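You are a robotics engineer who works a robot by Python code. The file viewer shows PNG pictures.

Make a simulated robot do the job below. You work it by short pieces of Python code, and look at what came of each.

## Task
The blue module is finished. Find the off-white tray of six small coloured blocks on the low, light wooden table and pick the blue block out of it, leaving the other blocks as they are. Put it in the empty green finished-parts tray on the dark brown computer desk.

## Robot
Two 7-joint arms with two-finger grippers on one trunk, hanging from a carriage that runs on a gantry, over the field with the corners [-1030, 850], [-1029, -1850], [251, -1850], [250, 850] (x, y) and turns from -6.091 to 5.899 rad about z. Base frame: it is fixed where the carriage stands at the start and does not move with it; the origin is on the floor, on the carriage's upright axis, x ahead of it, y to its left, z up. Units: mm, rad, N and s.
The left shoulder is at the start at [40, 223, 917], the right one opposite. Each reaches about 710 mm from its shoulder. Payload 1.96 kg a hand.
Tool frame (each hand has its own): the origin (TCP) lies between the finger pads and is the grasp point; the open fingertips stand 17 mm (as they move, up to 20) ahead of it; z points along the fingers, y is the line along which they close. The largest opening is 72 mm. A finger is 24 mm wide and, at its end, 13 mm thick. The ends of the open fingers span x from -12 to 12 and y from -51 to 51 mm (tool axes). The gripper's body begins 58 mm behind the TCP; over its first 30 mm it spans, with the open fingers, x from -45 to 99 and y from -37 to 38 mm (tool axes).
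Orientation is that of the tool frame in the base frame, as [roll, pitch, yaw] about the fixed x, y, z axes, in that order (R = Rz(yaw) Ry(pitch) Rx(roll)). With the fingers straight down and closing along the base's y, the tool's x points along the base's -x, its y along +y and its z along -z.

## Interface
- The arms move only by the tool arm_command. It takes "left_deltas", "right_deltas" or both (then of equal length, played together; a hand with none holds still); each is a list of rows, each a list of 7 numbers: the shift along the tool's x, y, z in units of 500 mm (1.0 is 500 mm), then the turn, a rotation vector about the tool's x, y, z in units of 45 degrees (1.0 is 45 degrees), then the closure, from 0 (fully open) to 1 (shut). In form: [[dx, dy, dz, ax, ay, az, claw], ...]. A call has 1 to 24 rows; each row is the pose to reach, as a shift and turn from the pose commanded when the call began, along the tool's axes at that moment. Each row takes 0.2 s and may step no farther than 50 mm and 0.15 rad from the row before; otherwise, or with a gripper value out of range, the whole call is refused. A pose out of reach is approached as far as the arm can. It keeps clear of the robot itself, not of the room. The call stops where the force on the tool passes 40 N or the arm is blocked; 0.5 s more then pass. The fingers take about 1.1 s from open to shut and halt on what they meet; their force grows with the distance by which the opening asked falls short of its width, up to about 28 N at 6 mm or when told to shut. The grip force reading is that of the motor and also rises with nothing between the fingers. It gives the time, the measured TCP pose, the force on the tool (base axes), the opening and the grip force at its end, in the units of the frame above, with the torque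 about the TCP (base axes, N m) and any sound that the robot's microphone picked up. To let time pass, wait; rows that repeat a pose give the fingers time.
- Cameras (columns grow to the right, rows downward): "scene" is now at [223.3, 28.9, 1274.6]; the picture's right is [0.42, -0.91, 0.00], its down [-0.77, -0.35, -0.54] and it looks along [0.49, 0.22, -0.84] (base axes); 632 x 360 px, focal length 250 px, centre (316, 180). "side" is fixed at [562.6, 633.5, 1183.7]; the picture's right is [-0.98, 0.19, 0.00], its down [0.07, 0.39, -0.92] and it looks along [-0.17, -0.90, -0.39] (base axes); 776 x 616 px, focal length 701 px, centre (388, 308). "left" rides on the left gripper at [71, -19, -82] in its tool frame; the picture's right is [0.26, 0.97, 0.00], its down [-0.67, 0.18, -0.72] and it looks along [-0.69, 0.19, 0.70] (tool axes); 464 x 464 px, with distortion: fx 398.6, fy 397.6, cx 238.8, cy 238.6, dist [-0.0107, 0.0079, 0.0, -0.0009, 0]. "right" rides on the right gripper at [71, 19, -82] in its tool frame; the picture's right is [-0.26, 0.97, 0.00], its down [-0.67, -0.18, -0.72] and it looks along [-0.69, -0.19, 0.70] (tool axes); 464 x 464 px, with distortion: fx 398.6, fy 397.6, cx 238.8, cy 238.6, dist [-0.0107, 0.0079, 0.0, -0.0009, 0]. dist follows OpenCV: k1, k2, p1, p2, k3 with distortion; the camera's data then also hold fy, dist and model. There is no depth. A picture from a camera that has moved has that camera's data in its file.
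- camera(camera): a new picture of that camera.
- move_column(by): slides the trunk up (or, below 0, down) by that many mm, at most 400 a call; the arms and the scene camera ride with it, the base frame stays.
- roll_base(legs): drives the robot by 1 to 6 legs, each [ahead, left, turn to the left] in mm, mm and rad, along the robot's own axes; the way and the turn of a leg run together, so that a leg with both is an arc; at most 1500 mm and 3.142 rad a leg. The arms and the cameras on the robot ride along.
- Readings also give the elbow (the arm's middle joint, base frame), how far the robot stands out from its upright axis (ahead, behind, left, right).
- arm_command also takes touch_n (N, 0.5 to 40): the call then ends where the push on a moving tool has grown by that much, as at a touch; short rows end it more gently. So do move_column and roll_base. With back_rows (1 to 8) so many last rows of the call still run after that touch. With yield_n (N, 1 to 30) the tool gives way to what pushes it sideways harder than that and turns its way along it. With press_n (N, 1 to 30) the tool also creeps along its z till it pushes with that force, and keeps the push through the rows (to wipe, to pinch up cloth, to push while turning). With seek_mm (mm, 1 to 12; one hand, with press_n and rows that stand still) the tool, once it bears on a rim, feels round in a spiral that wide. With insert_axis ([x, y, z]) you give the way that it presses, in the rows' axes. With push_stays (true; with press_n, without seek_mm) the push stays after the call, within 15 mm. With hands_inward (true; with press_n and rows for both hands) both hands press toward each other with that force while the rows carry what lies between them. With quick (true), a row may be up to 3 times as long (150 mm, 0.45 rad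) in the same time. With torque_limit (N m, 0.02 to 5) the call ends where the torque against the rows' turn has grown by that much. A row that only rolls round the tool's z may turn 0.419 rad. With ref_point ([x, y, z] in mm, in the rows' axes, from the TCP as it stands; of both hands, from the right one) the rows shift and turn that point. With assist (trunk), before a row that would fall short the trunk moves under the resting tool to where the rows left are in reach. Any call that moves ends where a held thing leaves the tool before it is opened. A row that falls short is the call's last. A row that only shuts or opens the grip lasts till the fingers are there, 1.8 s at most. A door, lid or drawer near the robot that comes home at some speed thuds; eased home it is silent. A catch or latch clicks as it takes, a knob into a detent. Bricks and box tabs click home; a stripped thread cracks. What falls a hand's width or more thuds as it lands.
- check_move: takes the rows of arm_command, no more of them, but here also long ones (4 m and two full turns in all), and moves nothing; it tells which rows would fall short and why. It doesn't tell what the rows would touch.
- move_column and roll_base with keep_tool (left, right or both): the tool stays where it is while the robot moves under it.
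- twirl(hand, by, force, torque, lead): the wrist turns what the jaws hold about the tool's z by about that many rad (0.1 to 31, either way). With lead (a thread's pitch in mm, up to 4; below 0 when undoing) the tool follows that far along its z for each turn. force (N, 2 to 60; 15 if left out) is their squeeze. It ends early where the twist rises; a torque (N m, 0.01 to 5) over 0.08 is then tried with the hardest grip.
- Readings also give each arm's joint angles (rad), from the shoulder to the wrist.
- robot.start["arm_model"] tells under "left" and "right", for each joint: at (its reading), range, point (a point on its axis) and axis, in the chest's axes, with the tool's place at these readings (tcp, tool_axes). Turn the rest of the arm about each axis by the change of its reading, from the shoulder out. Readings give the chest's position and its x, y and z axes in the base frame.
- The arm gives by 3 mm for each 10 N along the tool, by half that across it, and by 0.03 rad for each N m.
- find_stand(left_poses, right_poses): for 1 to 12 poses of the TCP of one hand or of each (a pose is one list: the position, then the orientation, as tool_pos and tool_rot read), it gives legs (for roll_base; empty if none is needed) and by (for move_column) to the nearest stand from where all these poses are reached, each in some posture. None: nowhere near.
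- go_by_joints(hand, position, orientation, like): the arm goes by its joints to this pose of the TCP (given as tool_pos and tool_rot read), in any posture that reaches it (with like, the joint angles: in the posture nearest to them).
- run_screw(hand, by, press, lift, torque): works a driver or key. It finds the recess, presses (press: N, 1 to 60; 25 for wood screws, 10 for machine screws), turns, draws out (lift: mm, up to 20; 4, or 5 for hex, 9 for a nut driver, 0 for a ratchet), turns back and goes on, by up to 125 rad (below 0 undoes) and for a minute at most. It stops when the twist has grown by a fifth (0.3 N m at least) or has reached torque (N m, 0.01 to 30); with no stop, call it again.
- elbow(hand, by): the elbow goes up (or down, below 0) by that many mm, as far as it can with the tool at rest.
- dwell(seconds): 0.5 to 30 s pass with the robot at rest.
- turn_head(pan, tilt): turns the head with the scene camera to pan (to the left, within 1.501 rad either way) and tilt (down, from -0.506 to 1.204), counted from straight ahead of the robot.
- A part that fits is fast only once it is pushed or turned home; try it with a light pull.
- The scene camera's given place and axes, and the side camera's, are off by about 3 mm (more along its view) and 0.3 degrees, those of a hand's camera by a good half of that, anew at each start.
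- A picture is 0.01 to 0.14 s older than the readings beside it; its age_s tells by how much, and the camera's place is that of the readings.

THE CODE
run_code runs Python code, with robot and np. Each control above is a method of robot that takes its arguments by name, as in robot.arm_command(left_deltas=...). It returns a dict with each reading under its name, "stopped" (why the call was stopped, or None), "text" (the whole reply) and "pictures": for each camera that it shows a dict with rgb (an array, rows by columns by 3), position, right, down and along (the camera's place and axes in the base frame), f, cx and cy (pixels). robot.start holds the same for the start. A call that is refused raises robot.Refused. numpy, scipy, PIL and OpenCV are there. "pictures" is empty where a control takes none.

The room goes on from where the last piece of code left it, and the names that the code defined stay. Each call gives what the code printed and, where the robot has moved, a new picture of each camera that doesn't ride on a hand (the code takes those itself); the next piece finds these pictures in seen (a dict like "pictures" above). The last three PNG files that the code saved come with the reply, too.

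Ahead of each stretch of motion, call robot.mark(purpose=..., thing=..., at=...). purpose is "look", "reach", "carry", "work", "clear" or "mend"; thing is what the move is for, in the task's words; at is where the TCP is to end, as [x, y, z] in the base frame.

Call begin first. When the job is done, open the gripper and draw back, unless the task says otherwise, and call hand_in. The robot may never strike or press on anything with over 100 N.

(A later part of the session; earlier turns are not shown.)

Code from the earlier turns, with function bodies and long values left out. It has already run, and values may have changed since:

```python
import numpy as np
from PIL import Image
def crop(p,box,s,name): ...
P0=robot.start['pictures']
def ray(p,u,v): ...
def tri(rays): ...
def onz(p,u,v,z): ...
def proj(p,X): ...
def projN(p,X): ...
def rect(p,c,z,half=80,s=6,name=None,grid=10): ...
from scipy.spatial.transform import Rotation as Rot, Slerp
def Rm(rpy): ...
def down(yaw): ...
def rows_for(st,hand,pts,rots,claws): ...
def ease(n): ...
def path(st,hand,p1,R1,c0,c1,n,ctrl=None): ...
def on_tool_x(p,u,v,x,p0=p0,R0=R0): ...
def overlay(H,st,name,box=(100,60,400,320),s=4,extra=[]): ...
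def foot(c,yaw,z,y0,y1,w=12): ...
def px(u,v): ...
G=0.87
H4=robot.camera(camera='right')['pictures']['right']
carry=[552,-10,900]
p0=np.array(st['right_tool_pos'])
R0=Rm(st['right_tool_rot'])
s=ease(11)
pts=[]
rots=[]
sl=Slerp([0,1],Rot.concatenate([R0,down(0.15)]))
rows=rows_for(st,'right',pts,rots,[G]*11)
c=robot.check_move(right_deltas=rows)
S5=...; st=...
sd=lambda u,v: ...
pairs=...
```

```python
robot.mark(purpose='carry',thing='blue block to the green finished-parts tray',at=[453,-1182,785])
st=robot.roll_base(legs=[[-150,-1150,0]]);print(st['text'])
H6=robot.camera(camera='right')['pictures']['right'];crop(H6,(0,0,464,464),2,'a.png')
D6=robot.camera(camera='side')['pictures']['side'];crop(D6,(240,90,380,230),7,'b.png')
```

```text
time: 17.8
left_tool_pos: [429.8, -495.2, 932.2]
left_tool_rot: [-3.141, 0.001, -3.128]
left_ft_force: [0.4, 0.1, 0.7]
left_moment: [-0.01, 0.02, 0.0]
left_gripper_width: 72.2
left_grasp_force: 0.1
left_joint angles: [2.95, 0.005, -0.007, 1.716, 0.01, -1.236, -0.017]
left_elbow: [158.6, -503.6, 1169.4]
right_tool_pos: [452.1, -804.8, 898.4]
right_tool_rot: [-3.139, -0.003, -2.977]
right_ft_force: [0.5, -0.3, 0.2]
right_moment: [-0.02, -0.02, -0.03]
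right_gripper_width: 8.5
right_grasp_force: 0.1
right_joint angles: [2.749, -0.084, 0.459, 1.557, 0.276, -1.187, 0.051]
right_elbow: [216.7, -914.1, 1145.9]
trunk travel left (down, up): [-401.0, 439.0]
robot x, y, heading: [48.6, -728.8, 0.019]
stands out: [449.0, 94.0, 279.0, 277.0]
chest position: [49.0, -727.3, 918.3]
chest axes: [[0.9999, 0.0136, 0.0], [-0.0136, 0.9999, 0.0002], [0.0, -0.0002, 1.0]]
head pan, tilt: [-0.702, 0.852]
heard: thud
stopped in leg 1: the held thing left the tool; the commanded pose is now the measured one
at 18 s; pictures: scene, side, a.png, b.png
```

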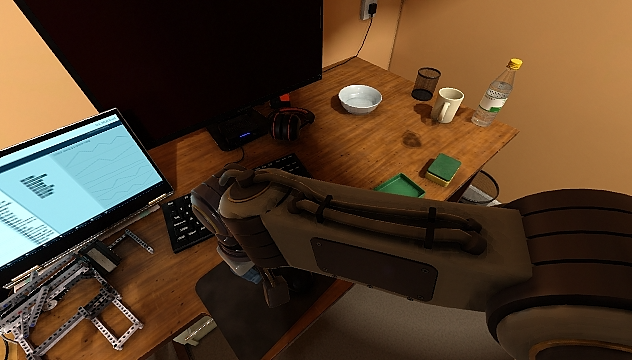

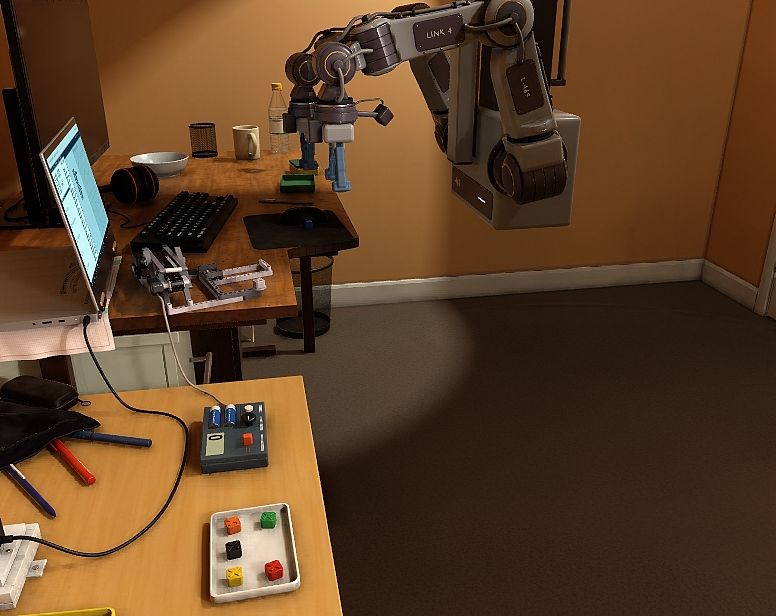

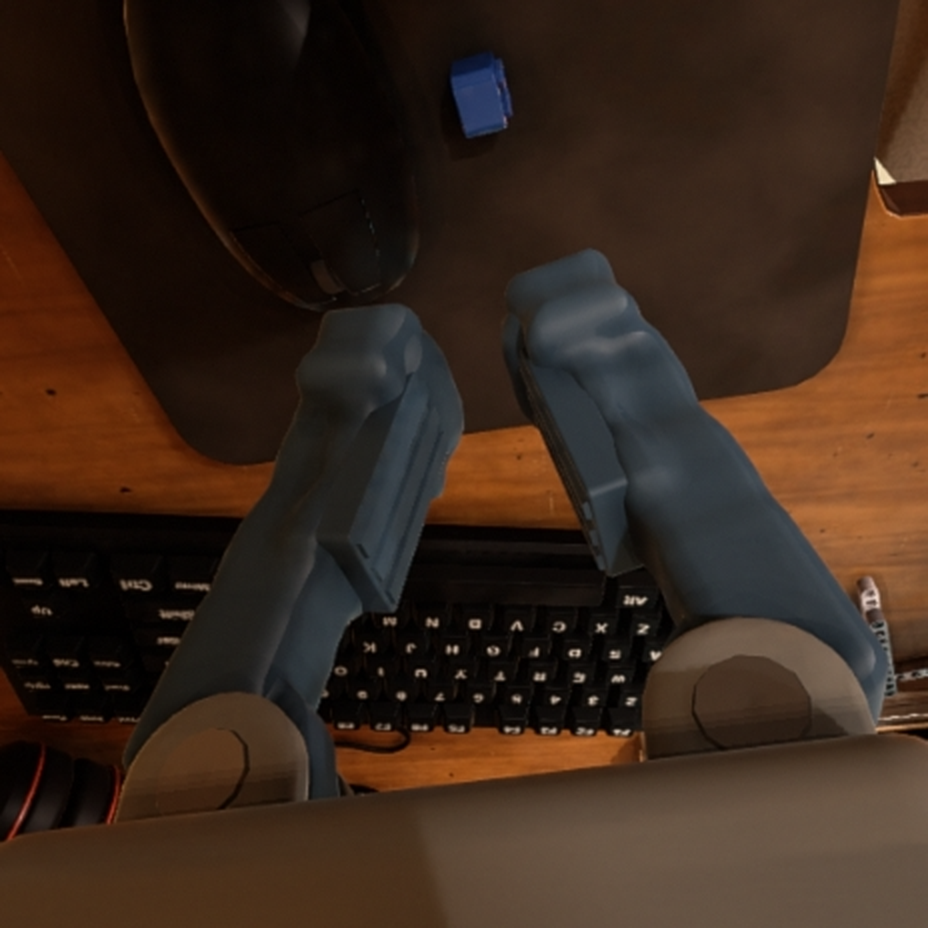

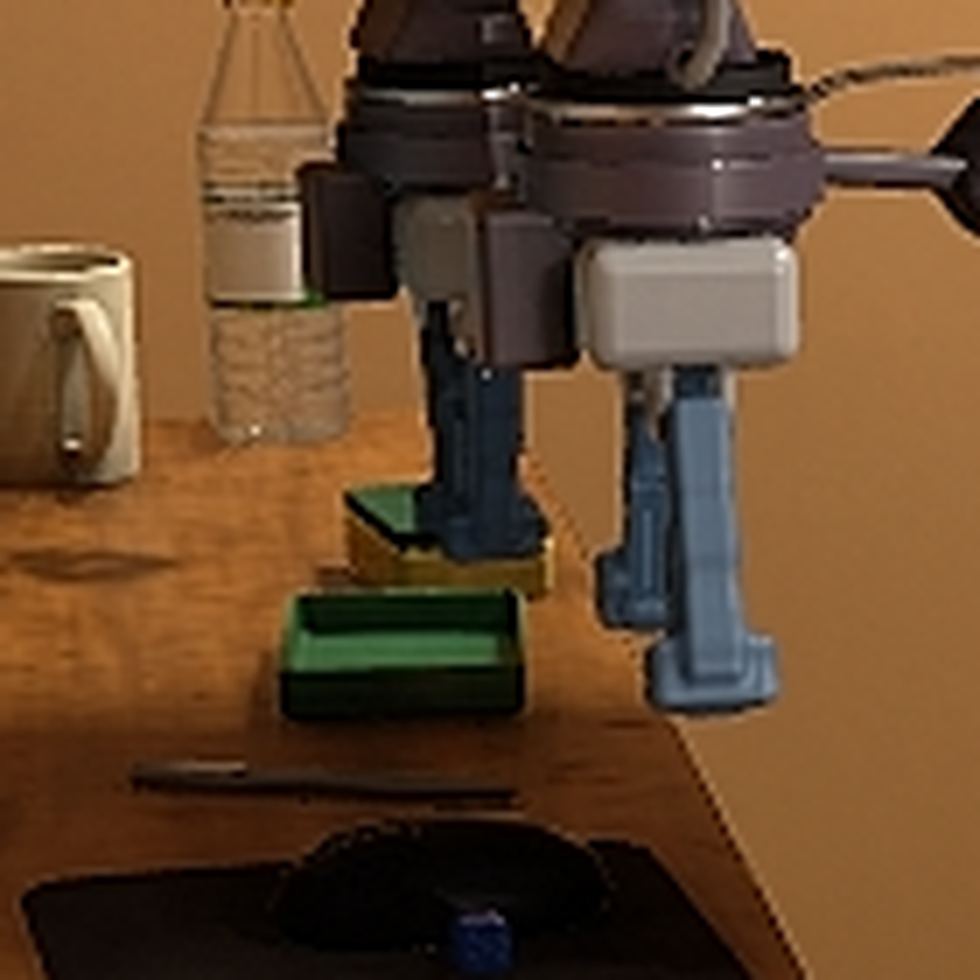

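```python
X,e=tri([ray(H6,481/2,96/2),ray(D6,240+480/7,90+940/7)]);print('block',X,e)
def bright(im,g=0.55): return (255*(im/255.)**g).astype('u1')
Hb=dict(H6);Hb['rgb']=bright(H6['rgb'])
rect(Hb,(X[0]+10,X[1]-15),774,half=60,s=8,name='a.png')
crop(Hb,(180,0,300,100),9,'b.png')
A=bright(P0['side']['rgb'][190:255,235:365]);Bb=bright(D6['rgb'][190:255,235:365])
Image.fromarray(np.vstack([A,Bb])).resize((130*8,130*8),Image.LANCZOS).save('c.png')
```

```text
block [ 456.78 -806.24  764.69] [np.float64(0.616050031399629), np.float64(0.6160500313996089)]
at 18 s; pictures: a.png, b.png, c.png
```

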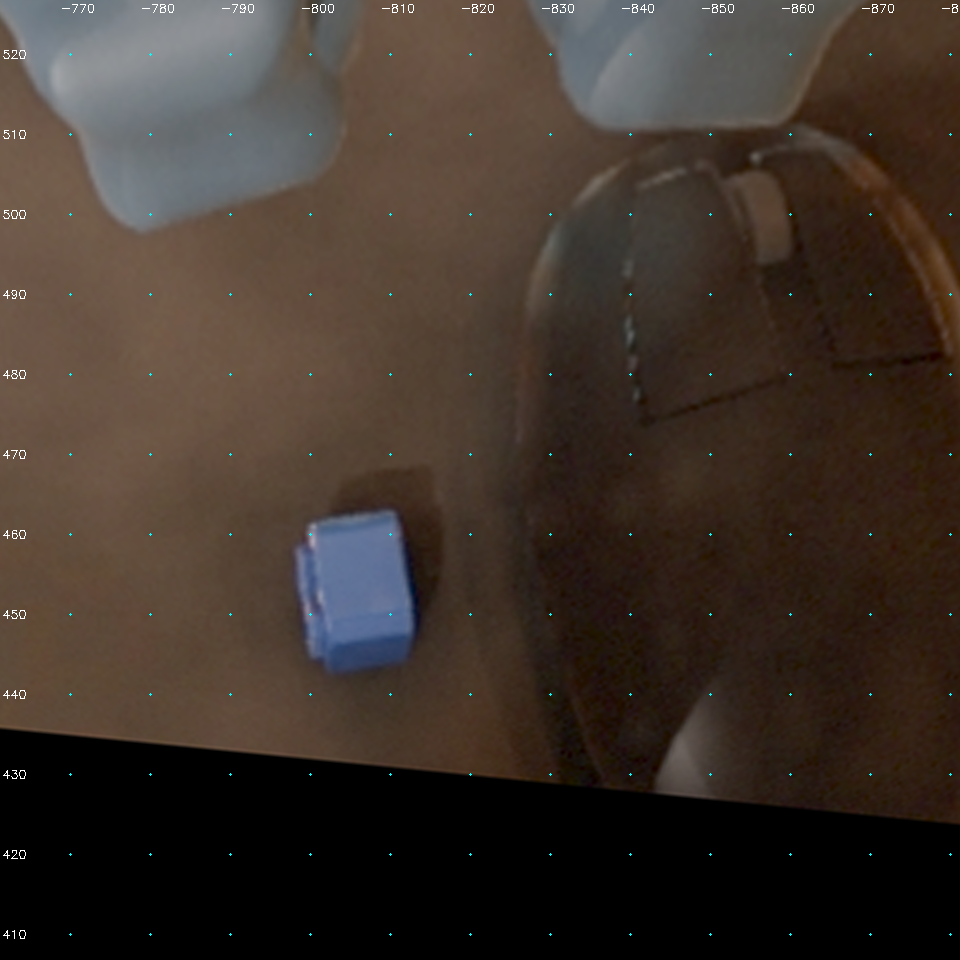

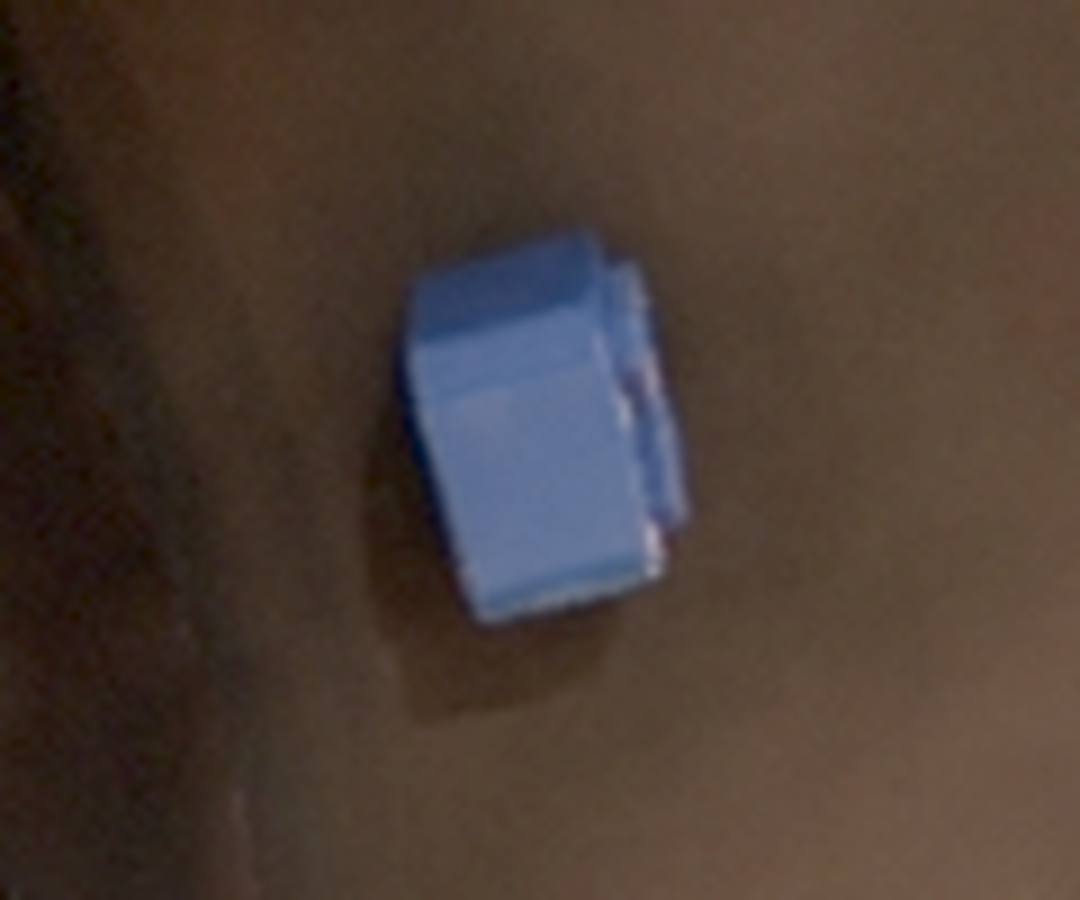

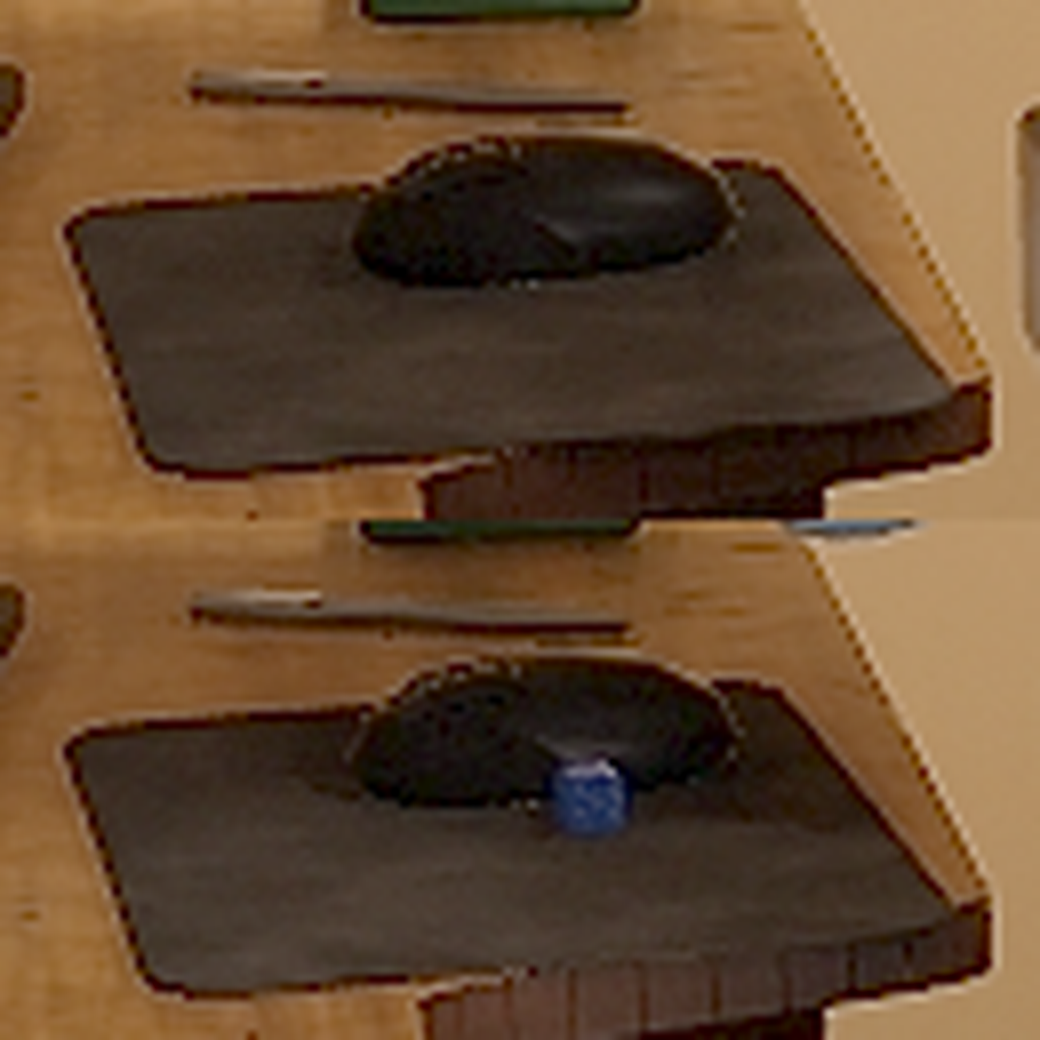

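```python
YAW=0.14-np.pi/2
hov=[456.5,-805.5,812]
robot.mark(purpose='mend',thing='blue block',at=hov)
def trap(n,k=3):
    v=np.minimum(np.minimum(np.arange(1,n+1),np.arange(n,0,-1)),k).astype(float);return np.cumsum(v)/v.sum()
p0=np.array(st['right_tool_pos']);R0=Rm(st['right_tool_rot'])
n=14;s=trap(n);sl=Slerp([0,1],Rot.concatenate([R0,down(YAW)]))
pts=[p0+(np.array(hov)-p0)*t for t in ease(n)]
rows=rows_for(st,'right',pts,[sl(min(t,1)) for t in s],[0.87+(0.56-0.87)*min(1,(i+1)/6) for i in range(n)])
c=robot.check_move(right_deltas=rows);print(c['text'])
if 'every row is in reach' in c['text']:
    st=robot.arm_command(right_deltas=rows);print(st['text'])
    H7=robot.camera(camera='right')['pictures']['right'];Hb=dict(H7);Hb['rgb']=bright(H7['rgb']);crop(Hb,(0,0,464,464),2,'a.png')
    rect(Hb,(456,-810),774,half=50,s=9,name='b.png')
```

```text
every row is in reach
time: 21.1
left_tool_pos: [429.9, -495.5, 932.1]
left_tool_rot: [-3.141, 0.001, -3.128]
left_ft_force: [0.5, -0.1, 0.1]
left_moment: [0.03, 0.01, 0.02]
left_gripper_width: 72.2
left_grasp_force: 0.1
left_joint angles: [2.95, 0.005, -0.007, 1.716, 0.01, -1.236, -0.017]
left_elbow: [158.6, -503.6, 1169.4]
right_tool_pos: [455.2, -808.0, 813.0]
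right_tool_rot: [-3.138, 0.002, 1.708]
right_ft_force: [-1.4, 0.1, 0.3]
right_moment: [-0.03, 0.02, -0.02]
right_gripper_width: 31.7
right_grasp_force: 0.1
right_joint angles: [2.463, 0.056, 0.731, 1.621, 0.761, -0.857, 1.408]
right_elbow: [272.6, -942.1, 1106.1]
right joints allow a turn about the tool's z of: [1.92, -3.316]
trunk travel left (down, up): [-401.0, 439.0]
robot x, y, heading: [48.6, -728.9, 0.019]
stands out: [447.0, 94.0, 278.0, 288.0]
chest position: [49.0, -727.6, 918.3]
chest axes: [[0.9999, 0.0136, 0.0], [-0.0136, 0.9999, 0.0], [0.0, 0.0, 1.0]]
head pan, tilt: [-0.702, 0.852]
at 21 s; pictures: scene, side, a.png, b.png
```

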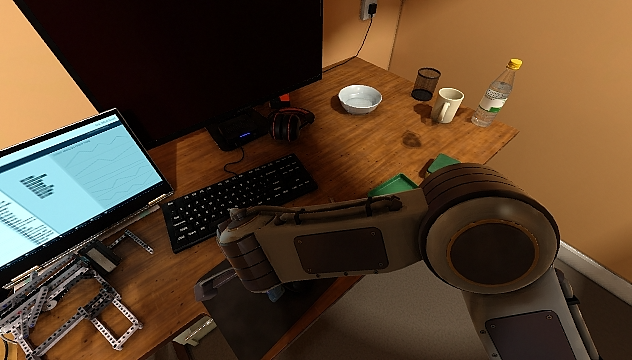

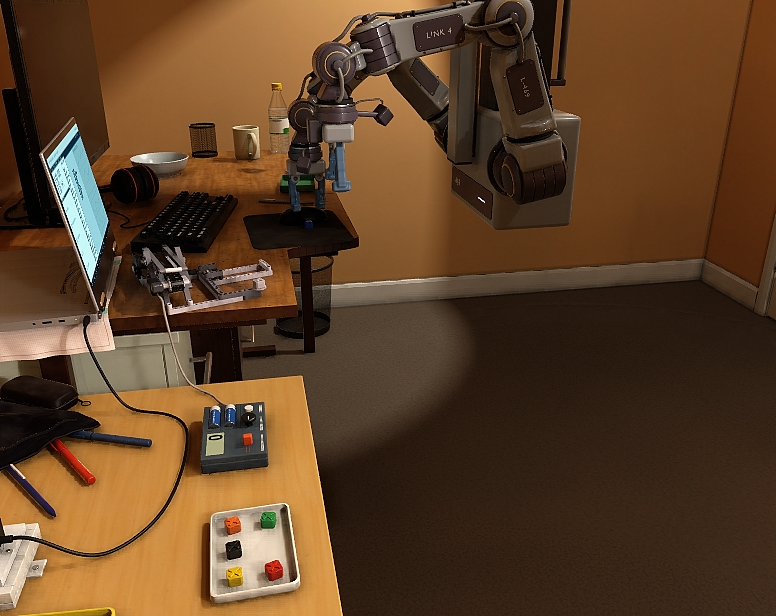

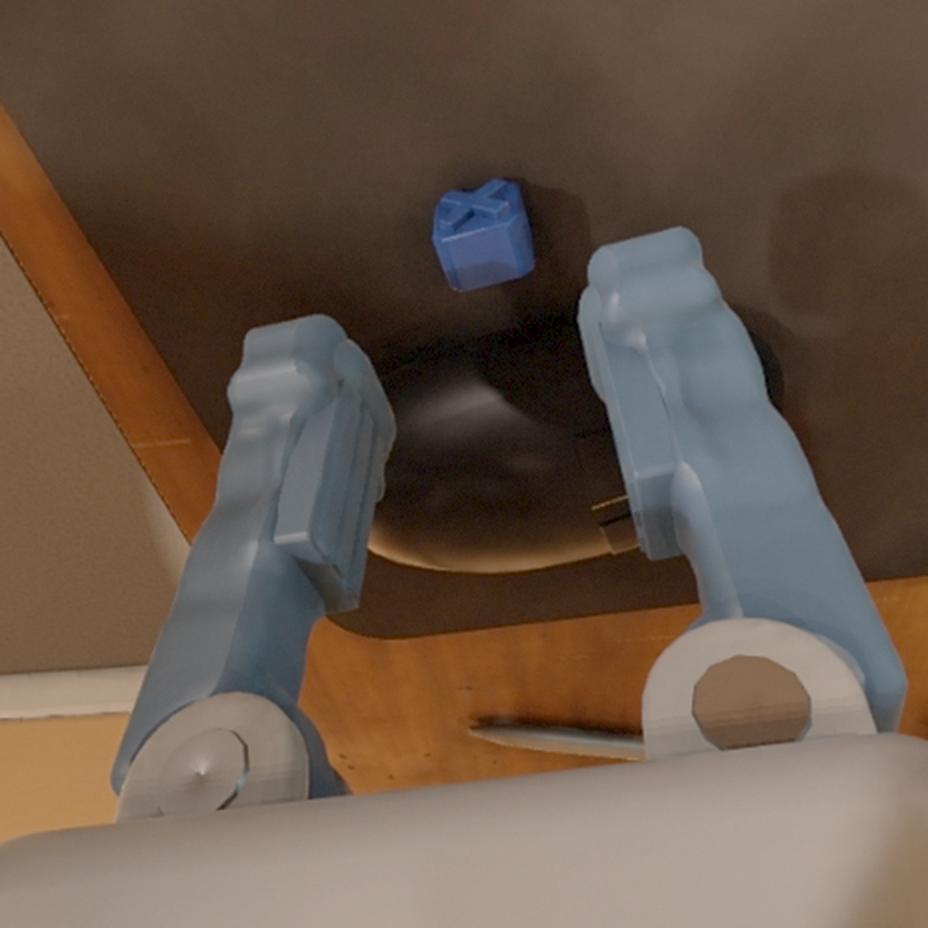

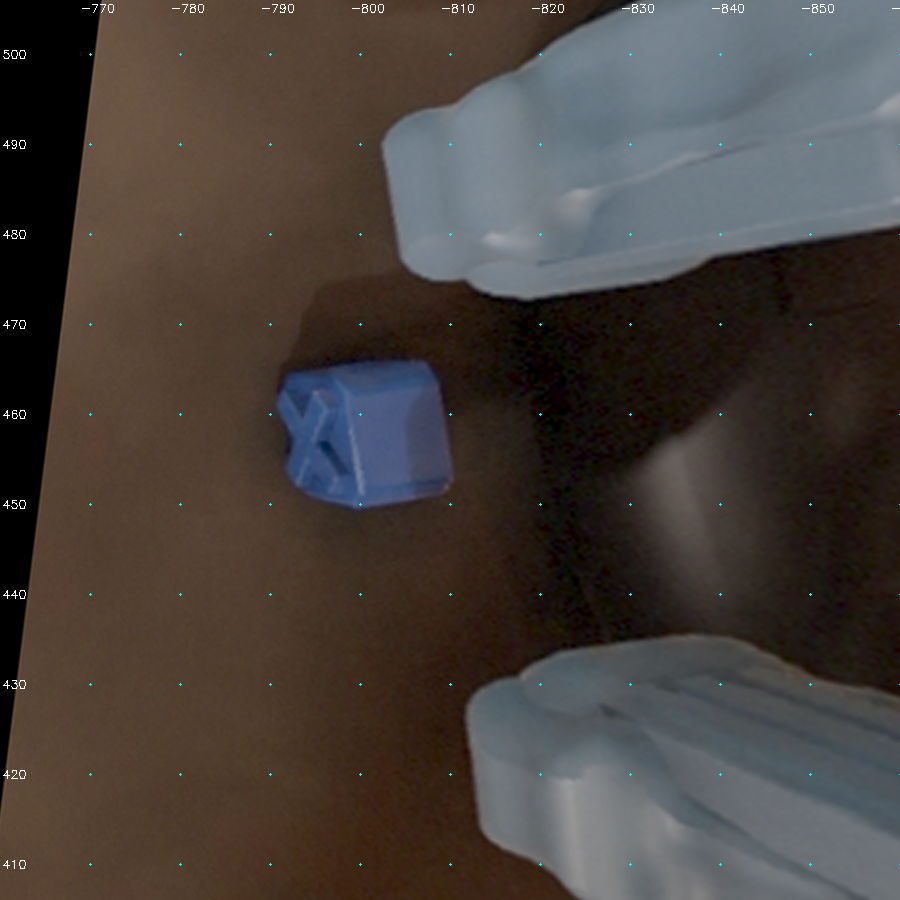

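```python
p0=np.array(st['right_tool_pos']);R0=Rm(st['right_tool_rot'])
robot.mark(purpose='mend',thing='blue block',at=[455.6,-805.8,776])
pts=[[455.4,-807,807],[455.6,-805.8,798],[455.6,-805.8,789],[455.6,-805.8,783]]+[[455.6,-805.8,z] for z in (780.5,778.5,777,775.5,774)]
rows=rows_for(st,'right',pts,[R0]*len(pts),[0.62,0.66]+[0.66]*(len(pts)-2))
st=robot.arm_command(right_deltas=rows,touch_n=2.5);print(st['text'])
H8=robot.camera(camera='right')['pictures']['right'];Hb=dict(H8);Hb['rgb']=bright(H8['rgb']);crop(Hb,(60,40,420,400),3,'a.png')
```

```text
time: 23.8
left_tool_pos: [429.9, -495.5, 932.1]
left_tool_rot: [-3.141, 0.001, -3.128]
left_ft_force: [0.1, -0.1, 0.0]
left_moment: [-0.02, 0.03, -0.02]
left_gripper_width: 72.2
left_grasp_force: 0.1
left_joint angles: [2.95, 0.005, -0.007, 1.716, 0.01, -1.236, -0.017]
left_elbow: [158.6, -503.6, 1169.4]
right_tool_pos: [456.7, -805.5, 773.8]
right_tool_rot: [-3.138, 0.002, 1.707]
right_ft_force: [0.2, 0.2, -0.4]
right_moment: [0.01, 0.06, -0.01]
right_gripper_width: 24.1
right_grasp_force: 0.1
right_joint angles: [2.372, 0.051, 0.726, 1.644, 0.731, -0.75, 1.442]
right_elbow: [288.0, -941.1, 1089.7]
right joints allow a turn about the tool's z of: [1.745, -3.316]
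trunk travel left (down, up): [-401.0, 439.0]
robot x, y, heading: [48.6, -728.9, 0.019]
stands out: [447.0, 94.0, 278.0, 287.0]
chest position: [49.0, -727.6, 918.3]
chest axes: [[0.9999, 0.0136, 0.0], [-0.0136, 0.9999, 0.0], [0.0, 0.0, 1.0]]
head pan, tilt: [-0.702, 0.852]
at 24 s; pictures: scene, side, a.png
```

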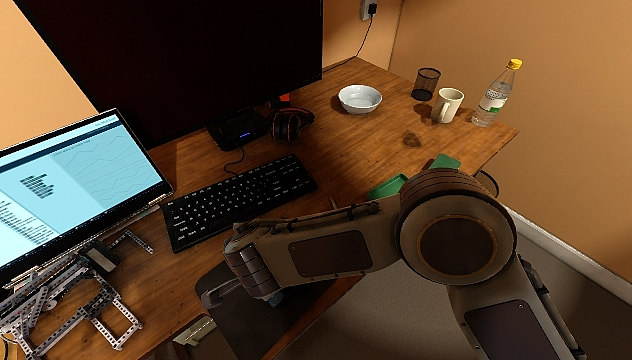

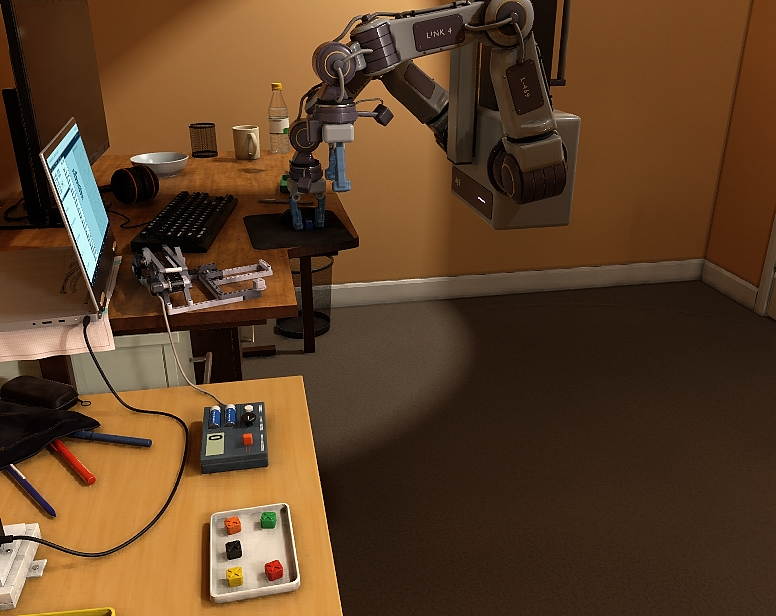

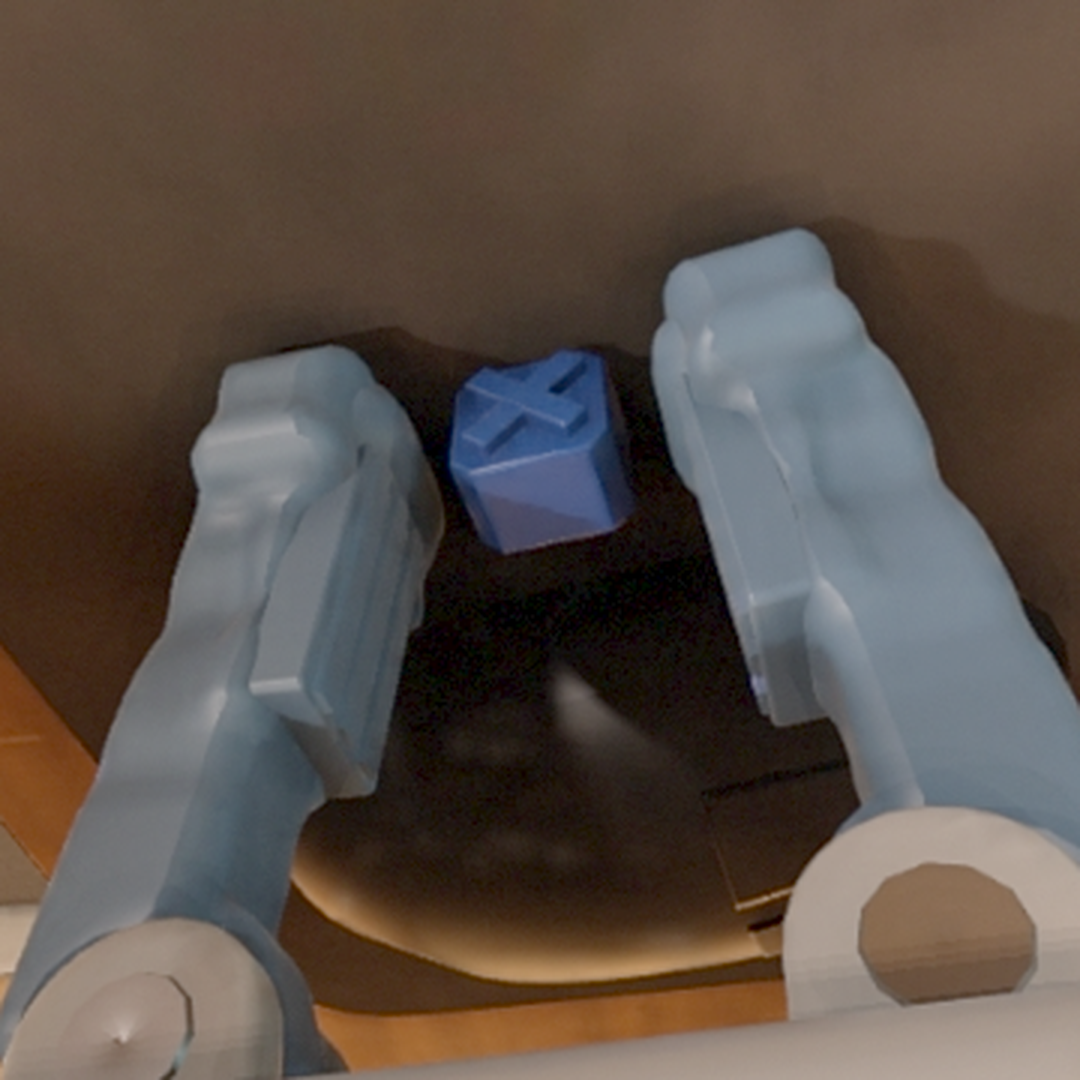

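```python
p0=np.array(st['right_tool_pos']);R0=Rm(st['right_tool_rot'])
q=lambda u,v:(60+u/3,40+v/3)
for k,h7,h8 in (('top front L',(442,241),(466,473)),('top front R',(510,224),(587,445)),('top back L',(461,291),(503,553)),('top back R',(522,277),(615,527)),('cross',(477,205),(527,400))):
    X,e=tri([ray(H7,h7[0]/2,h7[1]/2),ray(H8,*q(*h8))]);print(k,X,R0.inv().apply(X-p0),np.array(e))
for z in (768,770,772,774):
    print(z,[R0.inv().apply(onz(H8,*q(*h),z)-p0) for h in ((466,473),(587,445),(503,553),(615,527))])
    print('   w',[R0.inv().apply(onz(H8,*q(*h),z-2)-p0) for h in ((450,460),(612,425))])
crop(robot.camera(camera='side')['pictures']['side'],(280,190,340,245),16,'a.png')
```

```text
top front L [ 450.13 -806.83  762.25] [-0.41 -6.65 11.58] [0.52 0.52]
top front R [ 462.64 -805.21  761.76] [-0.49  5.97 12.02] [0.45 0.45]
top back L [ 452.45 -816.26  764.51] [-10.07  -5.64   9.34] [0.64 0.64]
top back R [ 464.21 -815.66  762.79] [-11.07   6.1   11.01] [0.8 0.8]
cross [ 456.63 -805.05  753.5 ] [ 0.49  0.06 20.3 ] [0.41 0.41]
768 [array([ 3.94, -4.49,  5.81]), array([4.28, 7.36, 5.77]), array([-7.07, -4.04,  5.83]), array([-6.48,  7.67,  5.79])]
   w [array([ 4.31, -6.07,  7.81]), array([4.43, 9.86, 7.76])]
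770 [array([ 5.51, -3.91,  3.8 ]), array([5.85, 7.67, 3.76]), array([-5.24, -3.47,  3.82]), array([-4.67,  7.97,  3.78])]
   w [array([ 5.84, -5.47,  5.81]), array([ 5.96, 10.11,  5.75])]
772 [array([ 7.09, -3.34,  1.8 ]), array([7.42, 7.98, 1.76]), array([-3.41, -2.9 ,  1.82]), array([-2.86,  8.27,  1.78])]
   w [array([ 7.37, -4.87,  3.8 ]), array([ 7.49, 10.35,  3.75])]
774 [array([ 8.66, -2.76, -0.21]), array([ 8.98,  8.29, -0.25]), array([-1.59, -2.33, -0.19]), array([-1.05,  8.57, -0.23])]
   w [array([ 8.9 , -4.27,  1.8 ]), array([ 9.02, 10.6 ,  1.74])]
at 24 s; pictures: a.png
```

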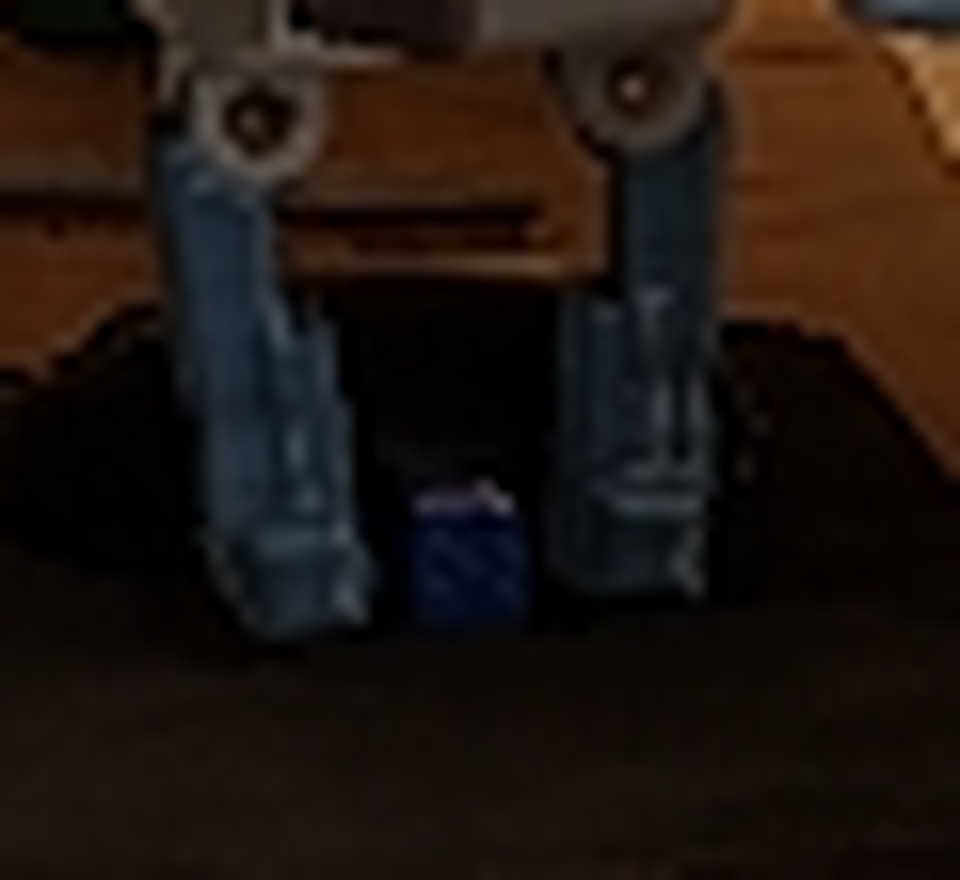

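```python
robot.mark(purpose='mend',thing='blue block',at=[456.7,-805.5,772.6])
st=robot.arm_command(right_deltas=[[0,0,1.2/500,0,0,0,0.70],[0,0,1.2/500,0,0,0,1.0]]);print(st['text'])
H9=robot.camera(camera='right')['pictures']['right'];Hb=dict(H9);Hb['rgb']=bright(H9['rgb']);crop(Hb,(60,40,420,400),3,'a.png')
crop(robot.camera(camera='side')['pictures']['side'],(280,190,340,245),16,'b.png')
print(robot.find_stand(right_poses=[[453,-1182,775,*down(YAW).as_euler('xyz')],[453,-1182,850,*down(YAW).as_euler('xyz')]])['text'])
```

```text
time: 24.6
left_tool_pos: [430.0, -495.6, 932.1]
left_tool_rot: [-3.141, 0.001, -3.128]
left_ft_force: [0.1, 0.9, 0.7]
left_moment: [0.0, 0.0, 0.03]
left_gripper_width: 72.2
left_grasp_force: 0.0
left_joint angles: [2.95, 0.005, -0.007, 1.716, 0.01, -1.236, -0.017]
left_elbow: [158.6, -503.6, 1169.4]
right_tool_pos: [455.9, -804.9, 772.7]
right_tool_rot: [-3.138, 0.002, 1.707]
right_ft_force: [0.6, -0.1, 1.6]
right_moment: [-0.01, 0.02, -0.04]
right_gripper_width: 15.9
right_grasp_force: 27.7
right_joint angles: [2.372, 0.051, 0.728, 1.648, 0.731, -0.747, 1.445]
right_elbow: [288.0, -941.1, 1089.7]
right joints allow a turn about the tool's z of: [1.745, -3.316]
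trunk travel left (down, up): [-401.0, 439.0]
robot x, y, heading: [48.6, -728.9, 0.019]
stands out: [447.0, 94.0, 278.0, 287.0]
chest position: [49.1, -727.7, 918.3]
chest axes: [[0.9999, 0.0136, 0.0001], [-0.0136, 0.9999, -0.0001], [-0.0001, 0.0001, 1.0]]
head pan, tilt: [-0.702, 0.852]
legs: [[75.0, 0.0, 0.0]]
by: 0.0
at 25 s; pictures: scene, side, a.png, b.png
```

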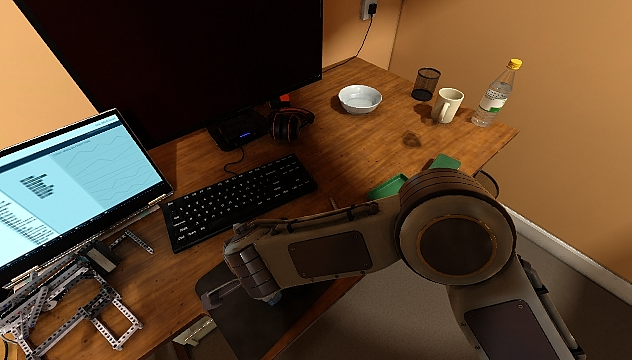

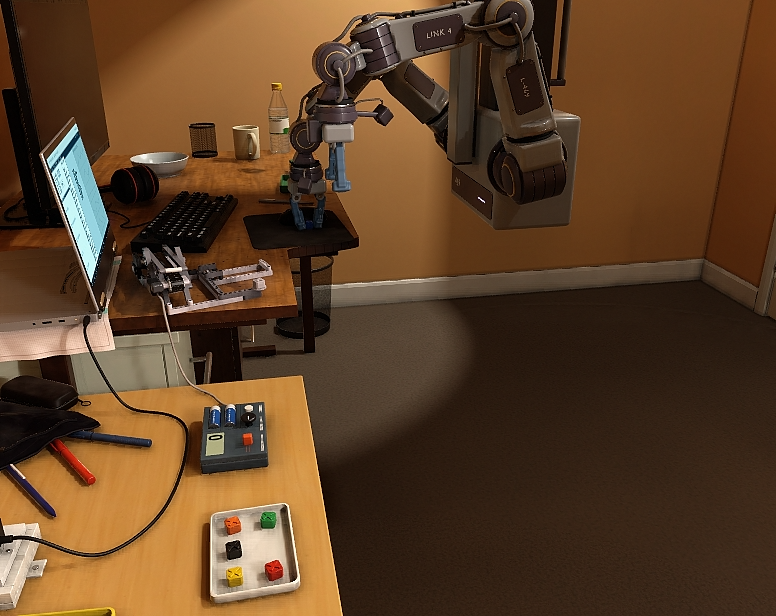

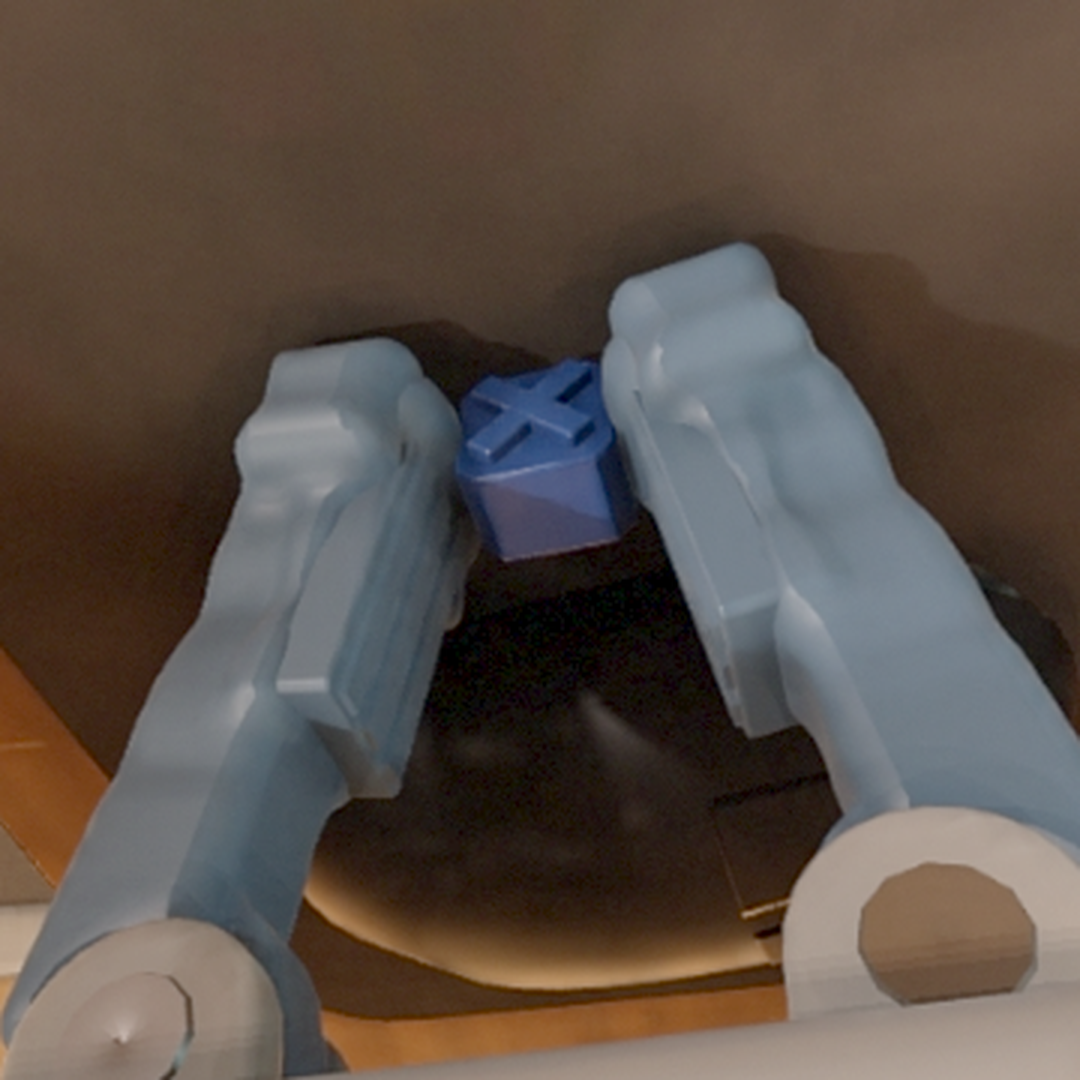

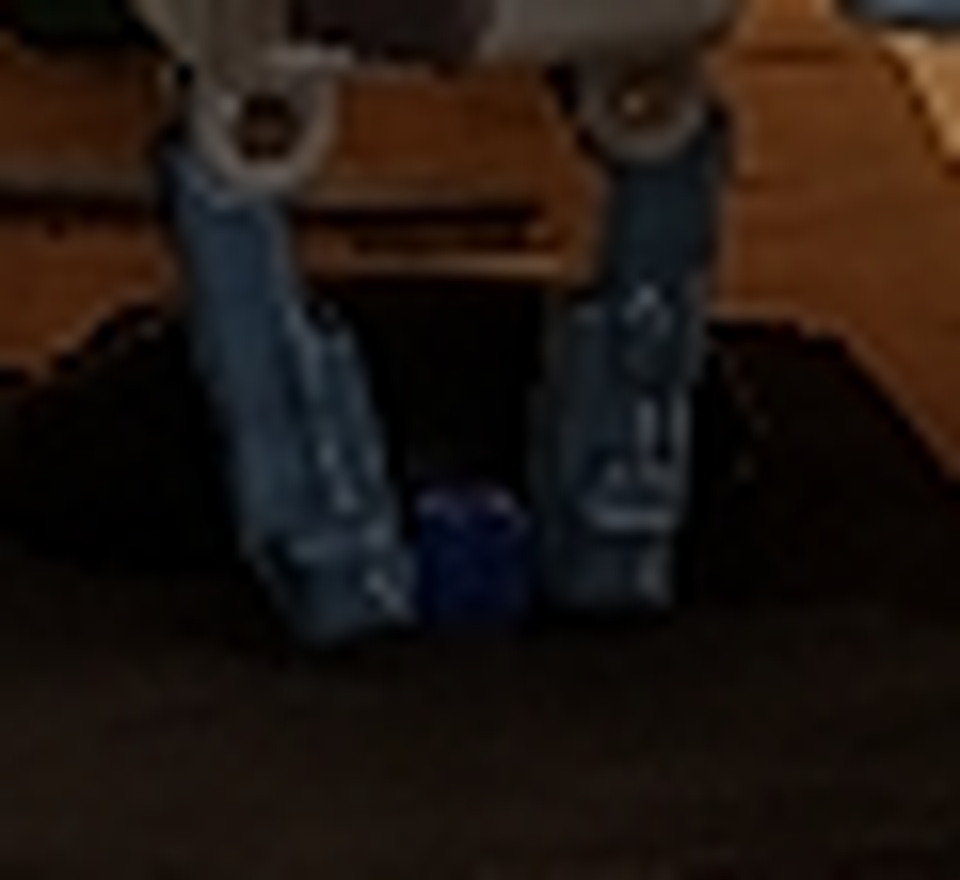

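```python
Sx=robot.camera(camera='scene')['pictures']['scene'];crop(Sx,(350,150,450,210),9,'a.png')
sdc=lambda u,v:(220+u/6,110+v/6)
print(tri([ray(Sx,401,173),ray(P0['side'],*sdc(372,388))]),tri([ray(Sx,367.5,193.5),ray(P0['side'],*sdc(360,455))]))
p0=np.array(st['right_tool_pos']);R0=Rm(st['right_tool_rot'])
def carry_rows(yaw1,end,n=18):
    end=np.array(end,float);c1=p0+[0,0,110];c2=np.array([p0[0],p0[1]-60,850]);c3=end+[0,40,25]
    tt=np.linspace(0,1,400)[:,None]
    C=(1-tt)**4*p0+4*tt*(1-tt)**3*c1+6*tt**2*(1-tt)**2*c2+4*tt**3*(1-tt)*c3+tt**4*end
    L=np.r_[0,np.cumsum(np.linalg.norm(np.diff(C,axis=0),axis=1))];s=ease(n)
    pts=[np.array([np.interp(t*L[-1],L,C[:,j]) for j in range(3)]) for t in s]
    sl=Slerp([0,1],Rot.concatenate([R0,down(yaw1)]))
    return pts,rows_for(st,'right',pts,[sl(float(np.clip((t-.12)/.88,0,1))) for t in s],[1.0]*n)
for y1 in (YAW,-1.2,-0.8):
    pts,rows=carry_rows(y1,[453,-1178,818])
    R1=down(y1)
    print(y1,robot.check_move(right_deltas=rows+rows_for(st,'right',[[453,-1180,795],[453,-1180,770]],[R1]*2,[1,1]))['text'])
print(np.array(pts))
```

```text
(array([  487.78, -1262.55,   773.09]), [np.float64(1.5137824151860937), np.float64(1.5137824151860173)]) (array([  498.66, -1137.18,   771.73]), [np.float64(2.246408385717669), np.float64(2.2464083857174053)])
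-1.4307963267948964 every row is in reach
-1.2 every row is in reach
-0.8 every row is in reach
[[  455.9   -804.93   776.49]
 [  455.9   -805.38   787.26]
 [  455.89  -807.77   803.98]
 [  455.86  -816.5    824.17]
 [  455.74  -837.28   840.1 ]
 [  455.53  -866.28   847.51]
 [  455.28  -898.81   849.87]
 [  455.    -933.19   849.62]
 [  454.7   -968.41   847.91]
 [  454.4  -1003.57   845.34]
 [  454.09 -1037.82   842.25]
 [  453.81 -1070.28   838.83]
 [  453.55 -1100.07   835.18]
 [  453.33 -1126.31   831.37]
 [  453.16 -1148.1    827.42]
 [  453.05 -1164.52   823.42]
 [  453.01 -1174.66   819.78]
 [  453.   -1178.     818.  ]]
at 25 s; pictures: scene, side, a.png
```

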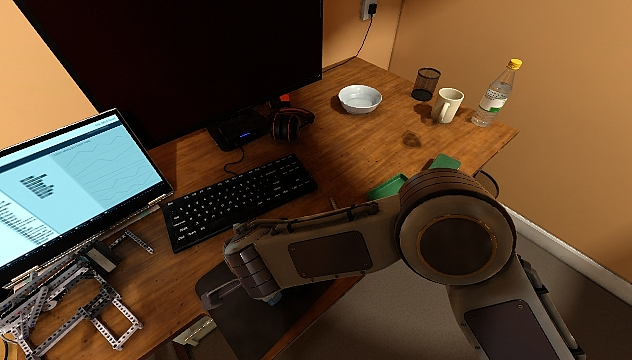

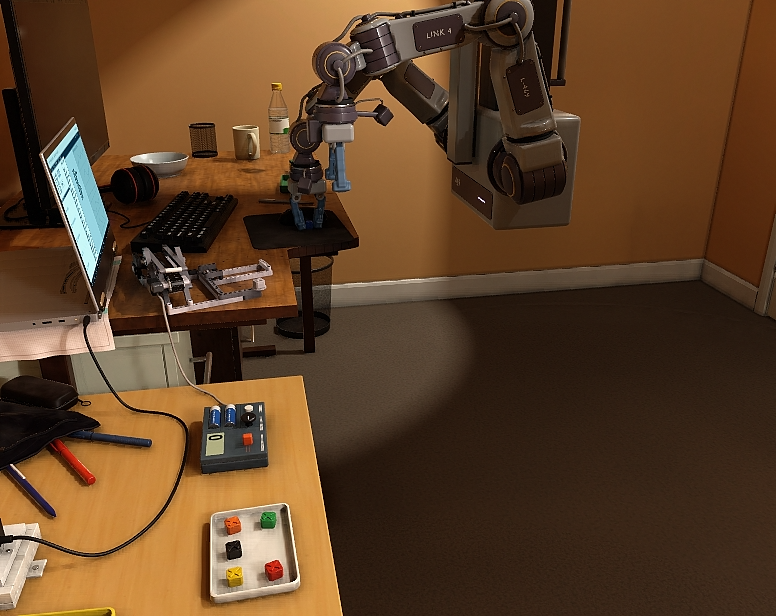

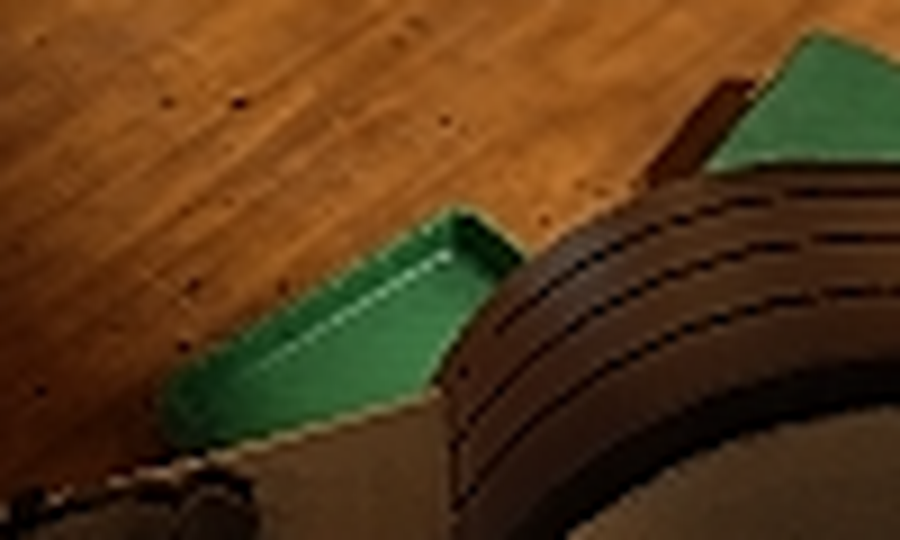

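```python
robot.mark(purpose='carry',thing='blue block to the green finished-parts tray',at=[451,-1193,773])
pts,rows=carry_rows(YAW,[451,-1192,816],n=18)
c=robot.check_move(right_deltas=rows);print(c['text'])
if 'every row is in reach' in c['text']:
    st=robot.arm_command(right_deltas=rows);print(st['text'])
    H10=robot.camera(camera='right')['pictures']['right'];Hb=dict(H10);Hb['rgb']=bright(H10['rgb'],.75);crop(Hb,(0,0,464,464),2,'a.png')
    rect(Hb,(451,-1195),770,half=90,s=5,name='b.png',grid=20)
    crop(robot.camera(camera='side')['pictures']['side'],(260,140,340,210),12,'c.png')
```

```text
every row is in reach
time: 28.9
left_tool_pos: [429.9, -495.5, 932.1]
left_tool_rot: [-3.141, 0.001, -3.128]
left_ft_force: [0.7, 0.5, 0.0]
left_moment: [-0.01, 0.0, 0.04]
left_gripper_width: 72.2
left_grasp_force: 0.0
left_joint angles: [2.95, 0.005, -0.007, 1.716, 0.01, -1.236, -0.017]
left_elbow: [158.6, -503.6, 1169.4]
right_tool_pos: [452.6, -1193.7, 815.4]
right_tool_rot: [3.138, -0.001, 1.711]
right_ft_force: [0.4, 0.5, -0.6]
right_moment: [-0.01, 0.02, 0.0]
right_gripper_width: 15.9
right_grasp_force: 27.9
right_joint angles: [2.578, 0.538, -0.15, 1.358, 0.677, -0.984, 0.415]
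right_elbow: [233.4, -1085.0, 1091.0]
right joints allow a turn about the tool's z of: [2.967, -4.712]
trunk travel left (down, up): [-401.0, 439.0]
robot x, y, heading: [48.6, -728.9, 0.019]
stands out: [445.0, 94.0, 278.0, 518.0]
chest position: [49.0, -727.6, 918.3]
chest axes: [[0.9999, 0.0136, 0.0], [-0.0136, 0.9999, 0.0], [0.0, 0.0, 1.0]]
head pan, tilt: [-0.702, 0.852]
at 29 s; pictures: scene, side, a.png, b.png, c.png
```

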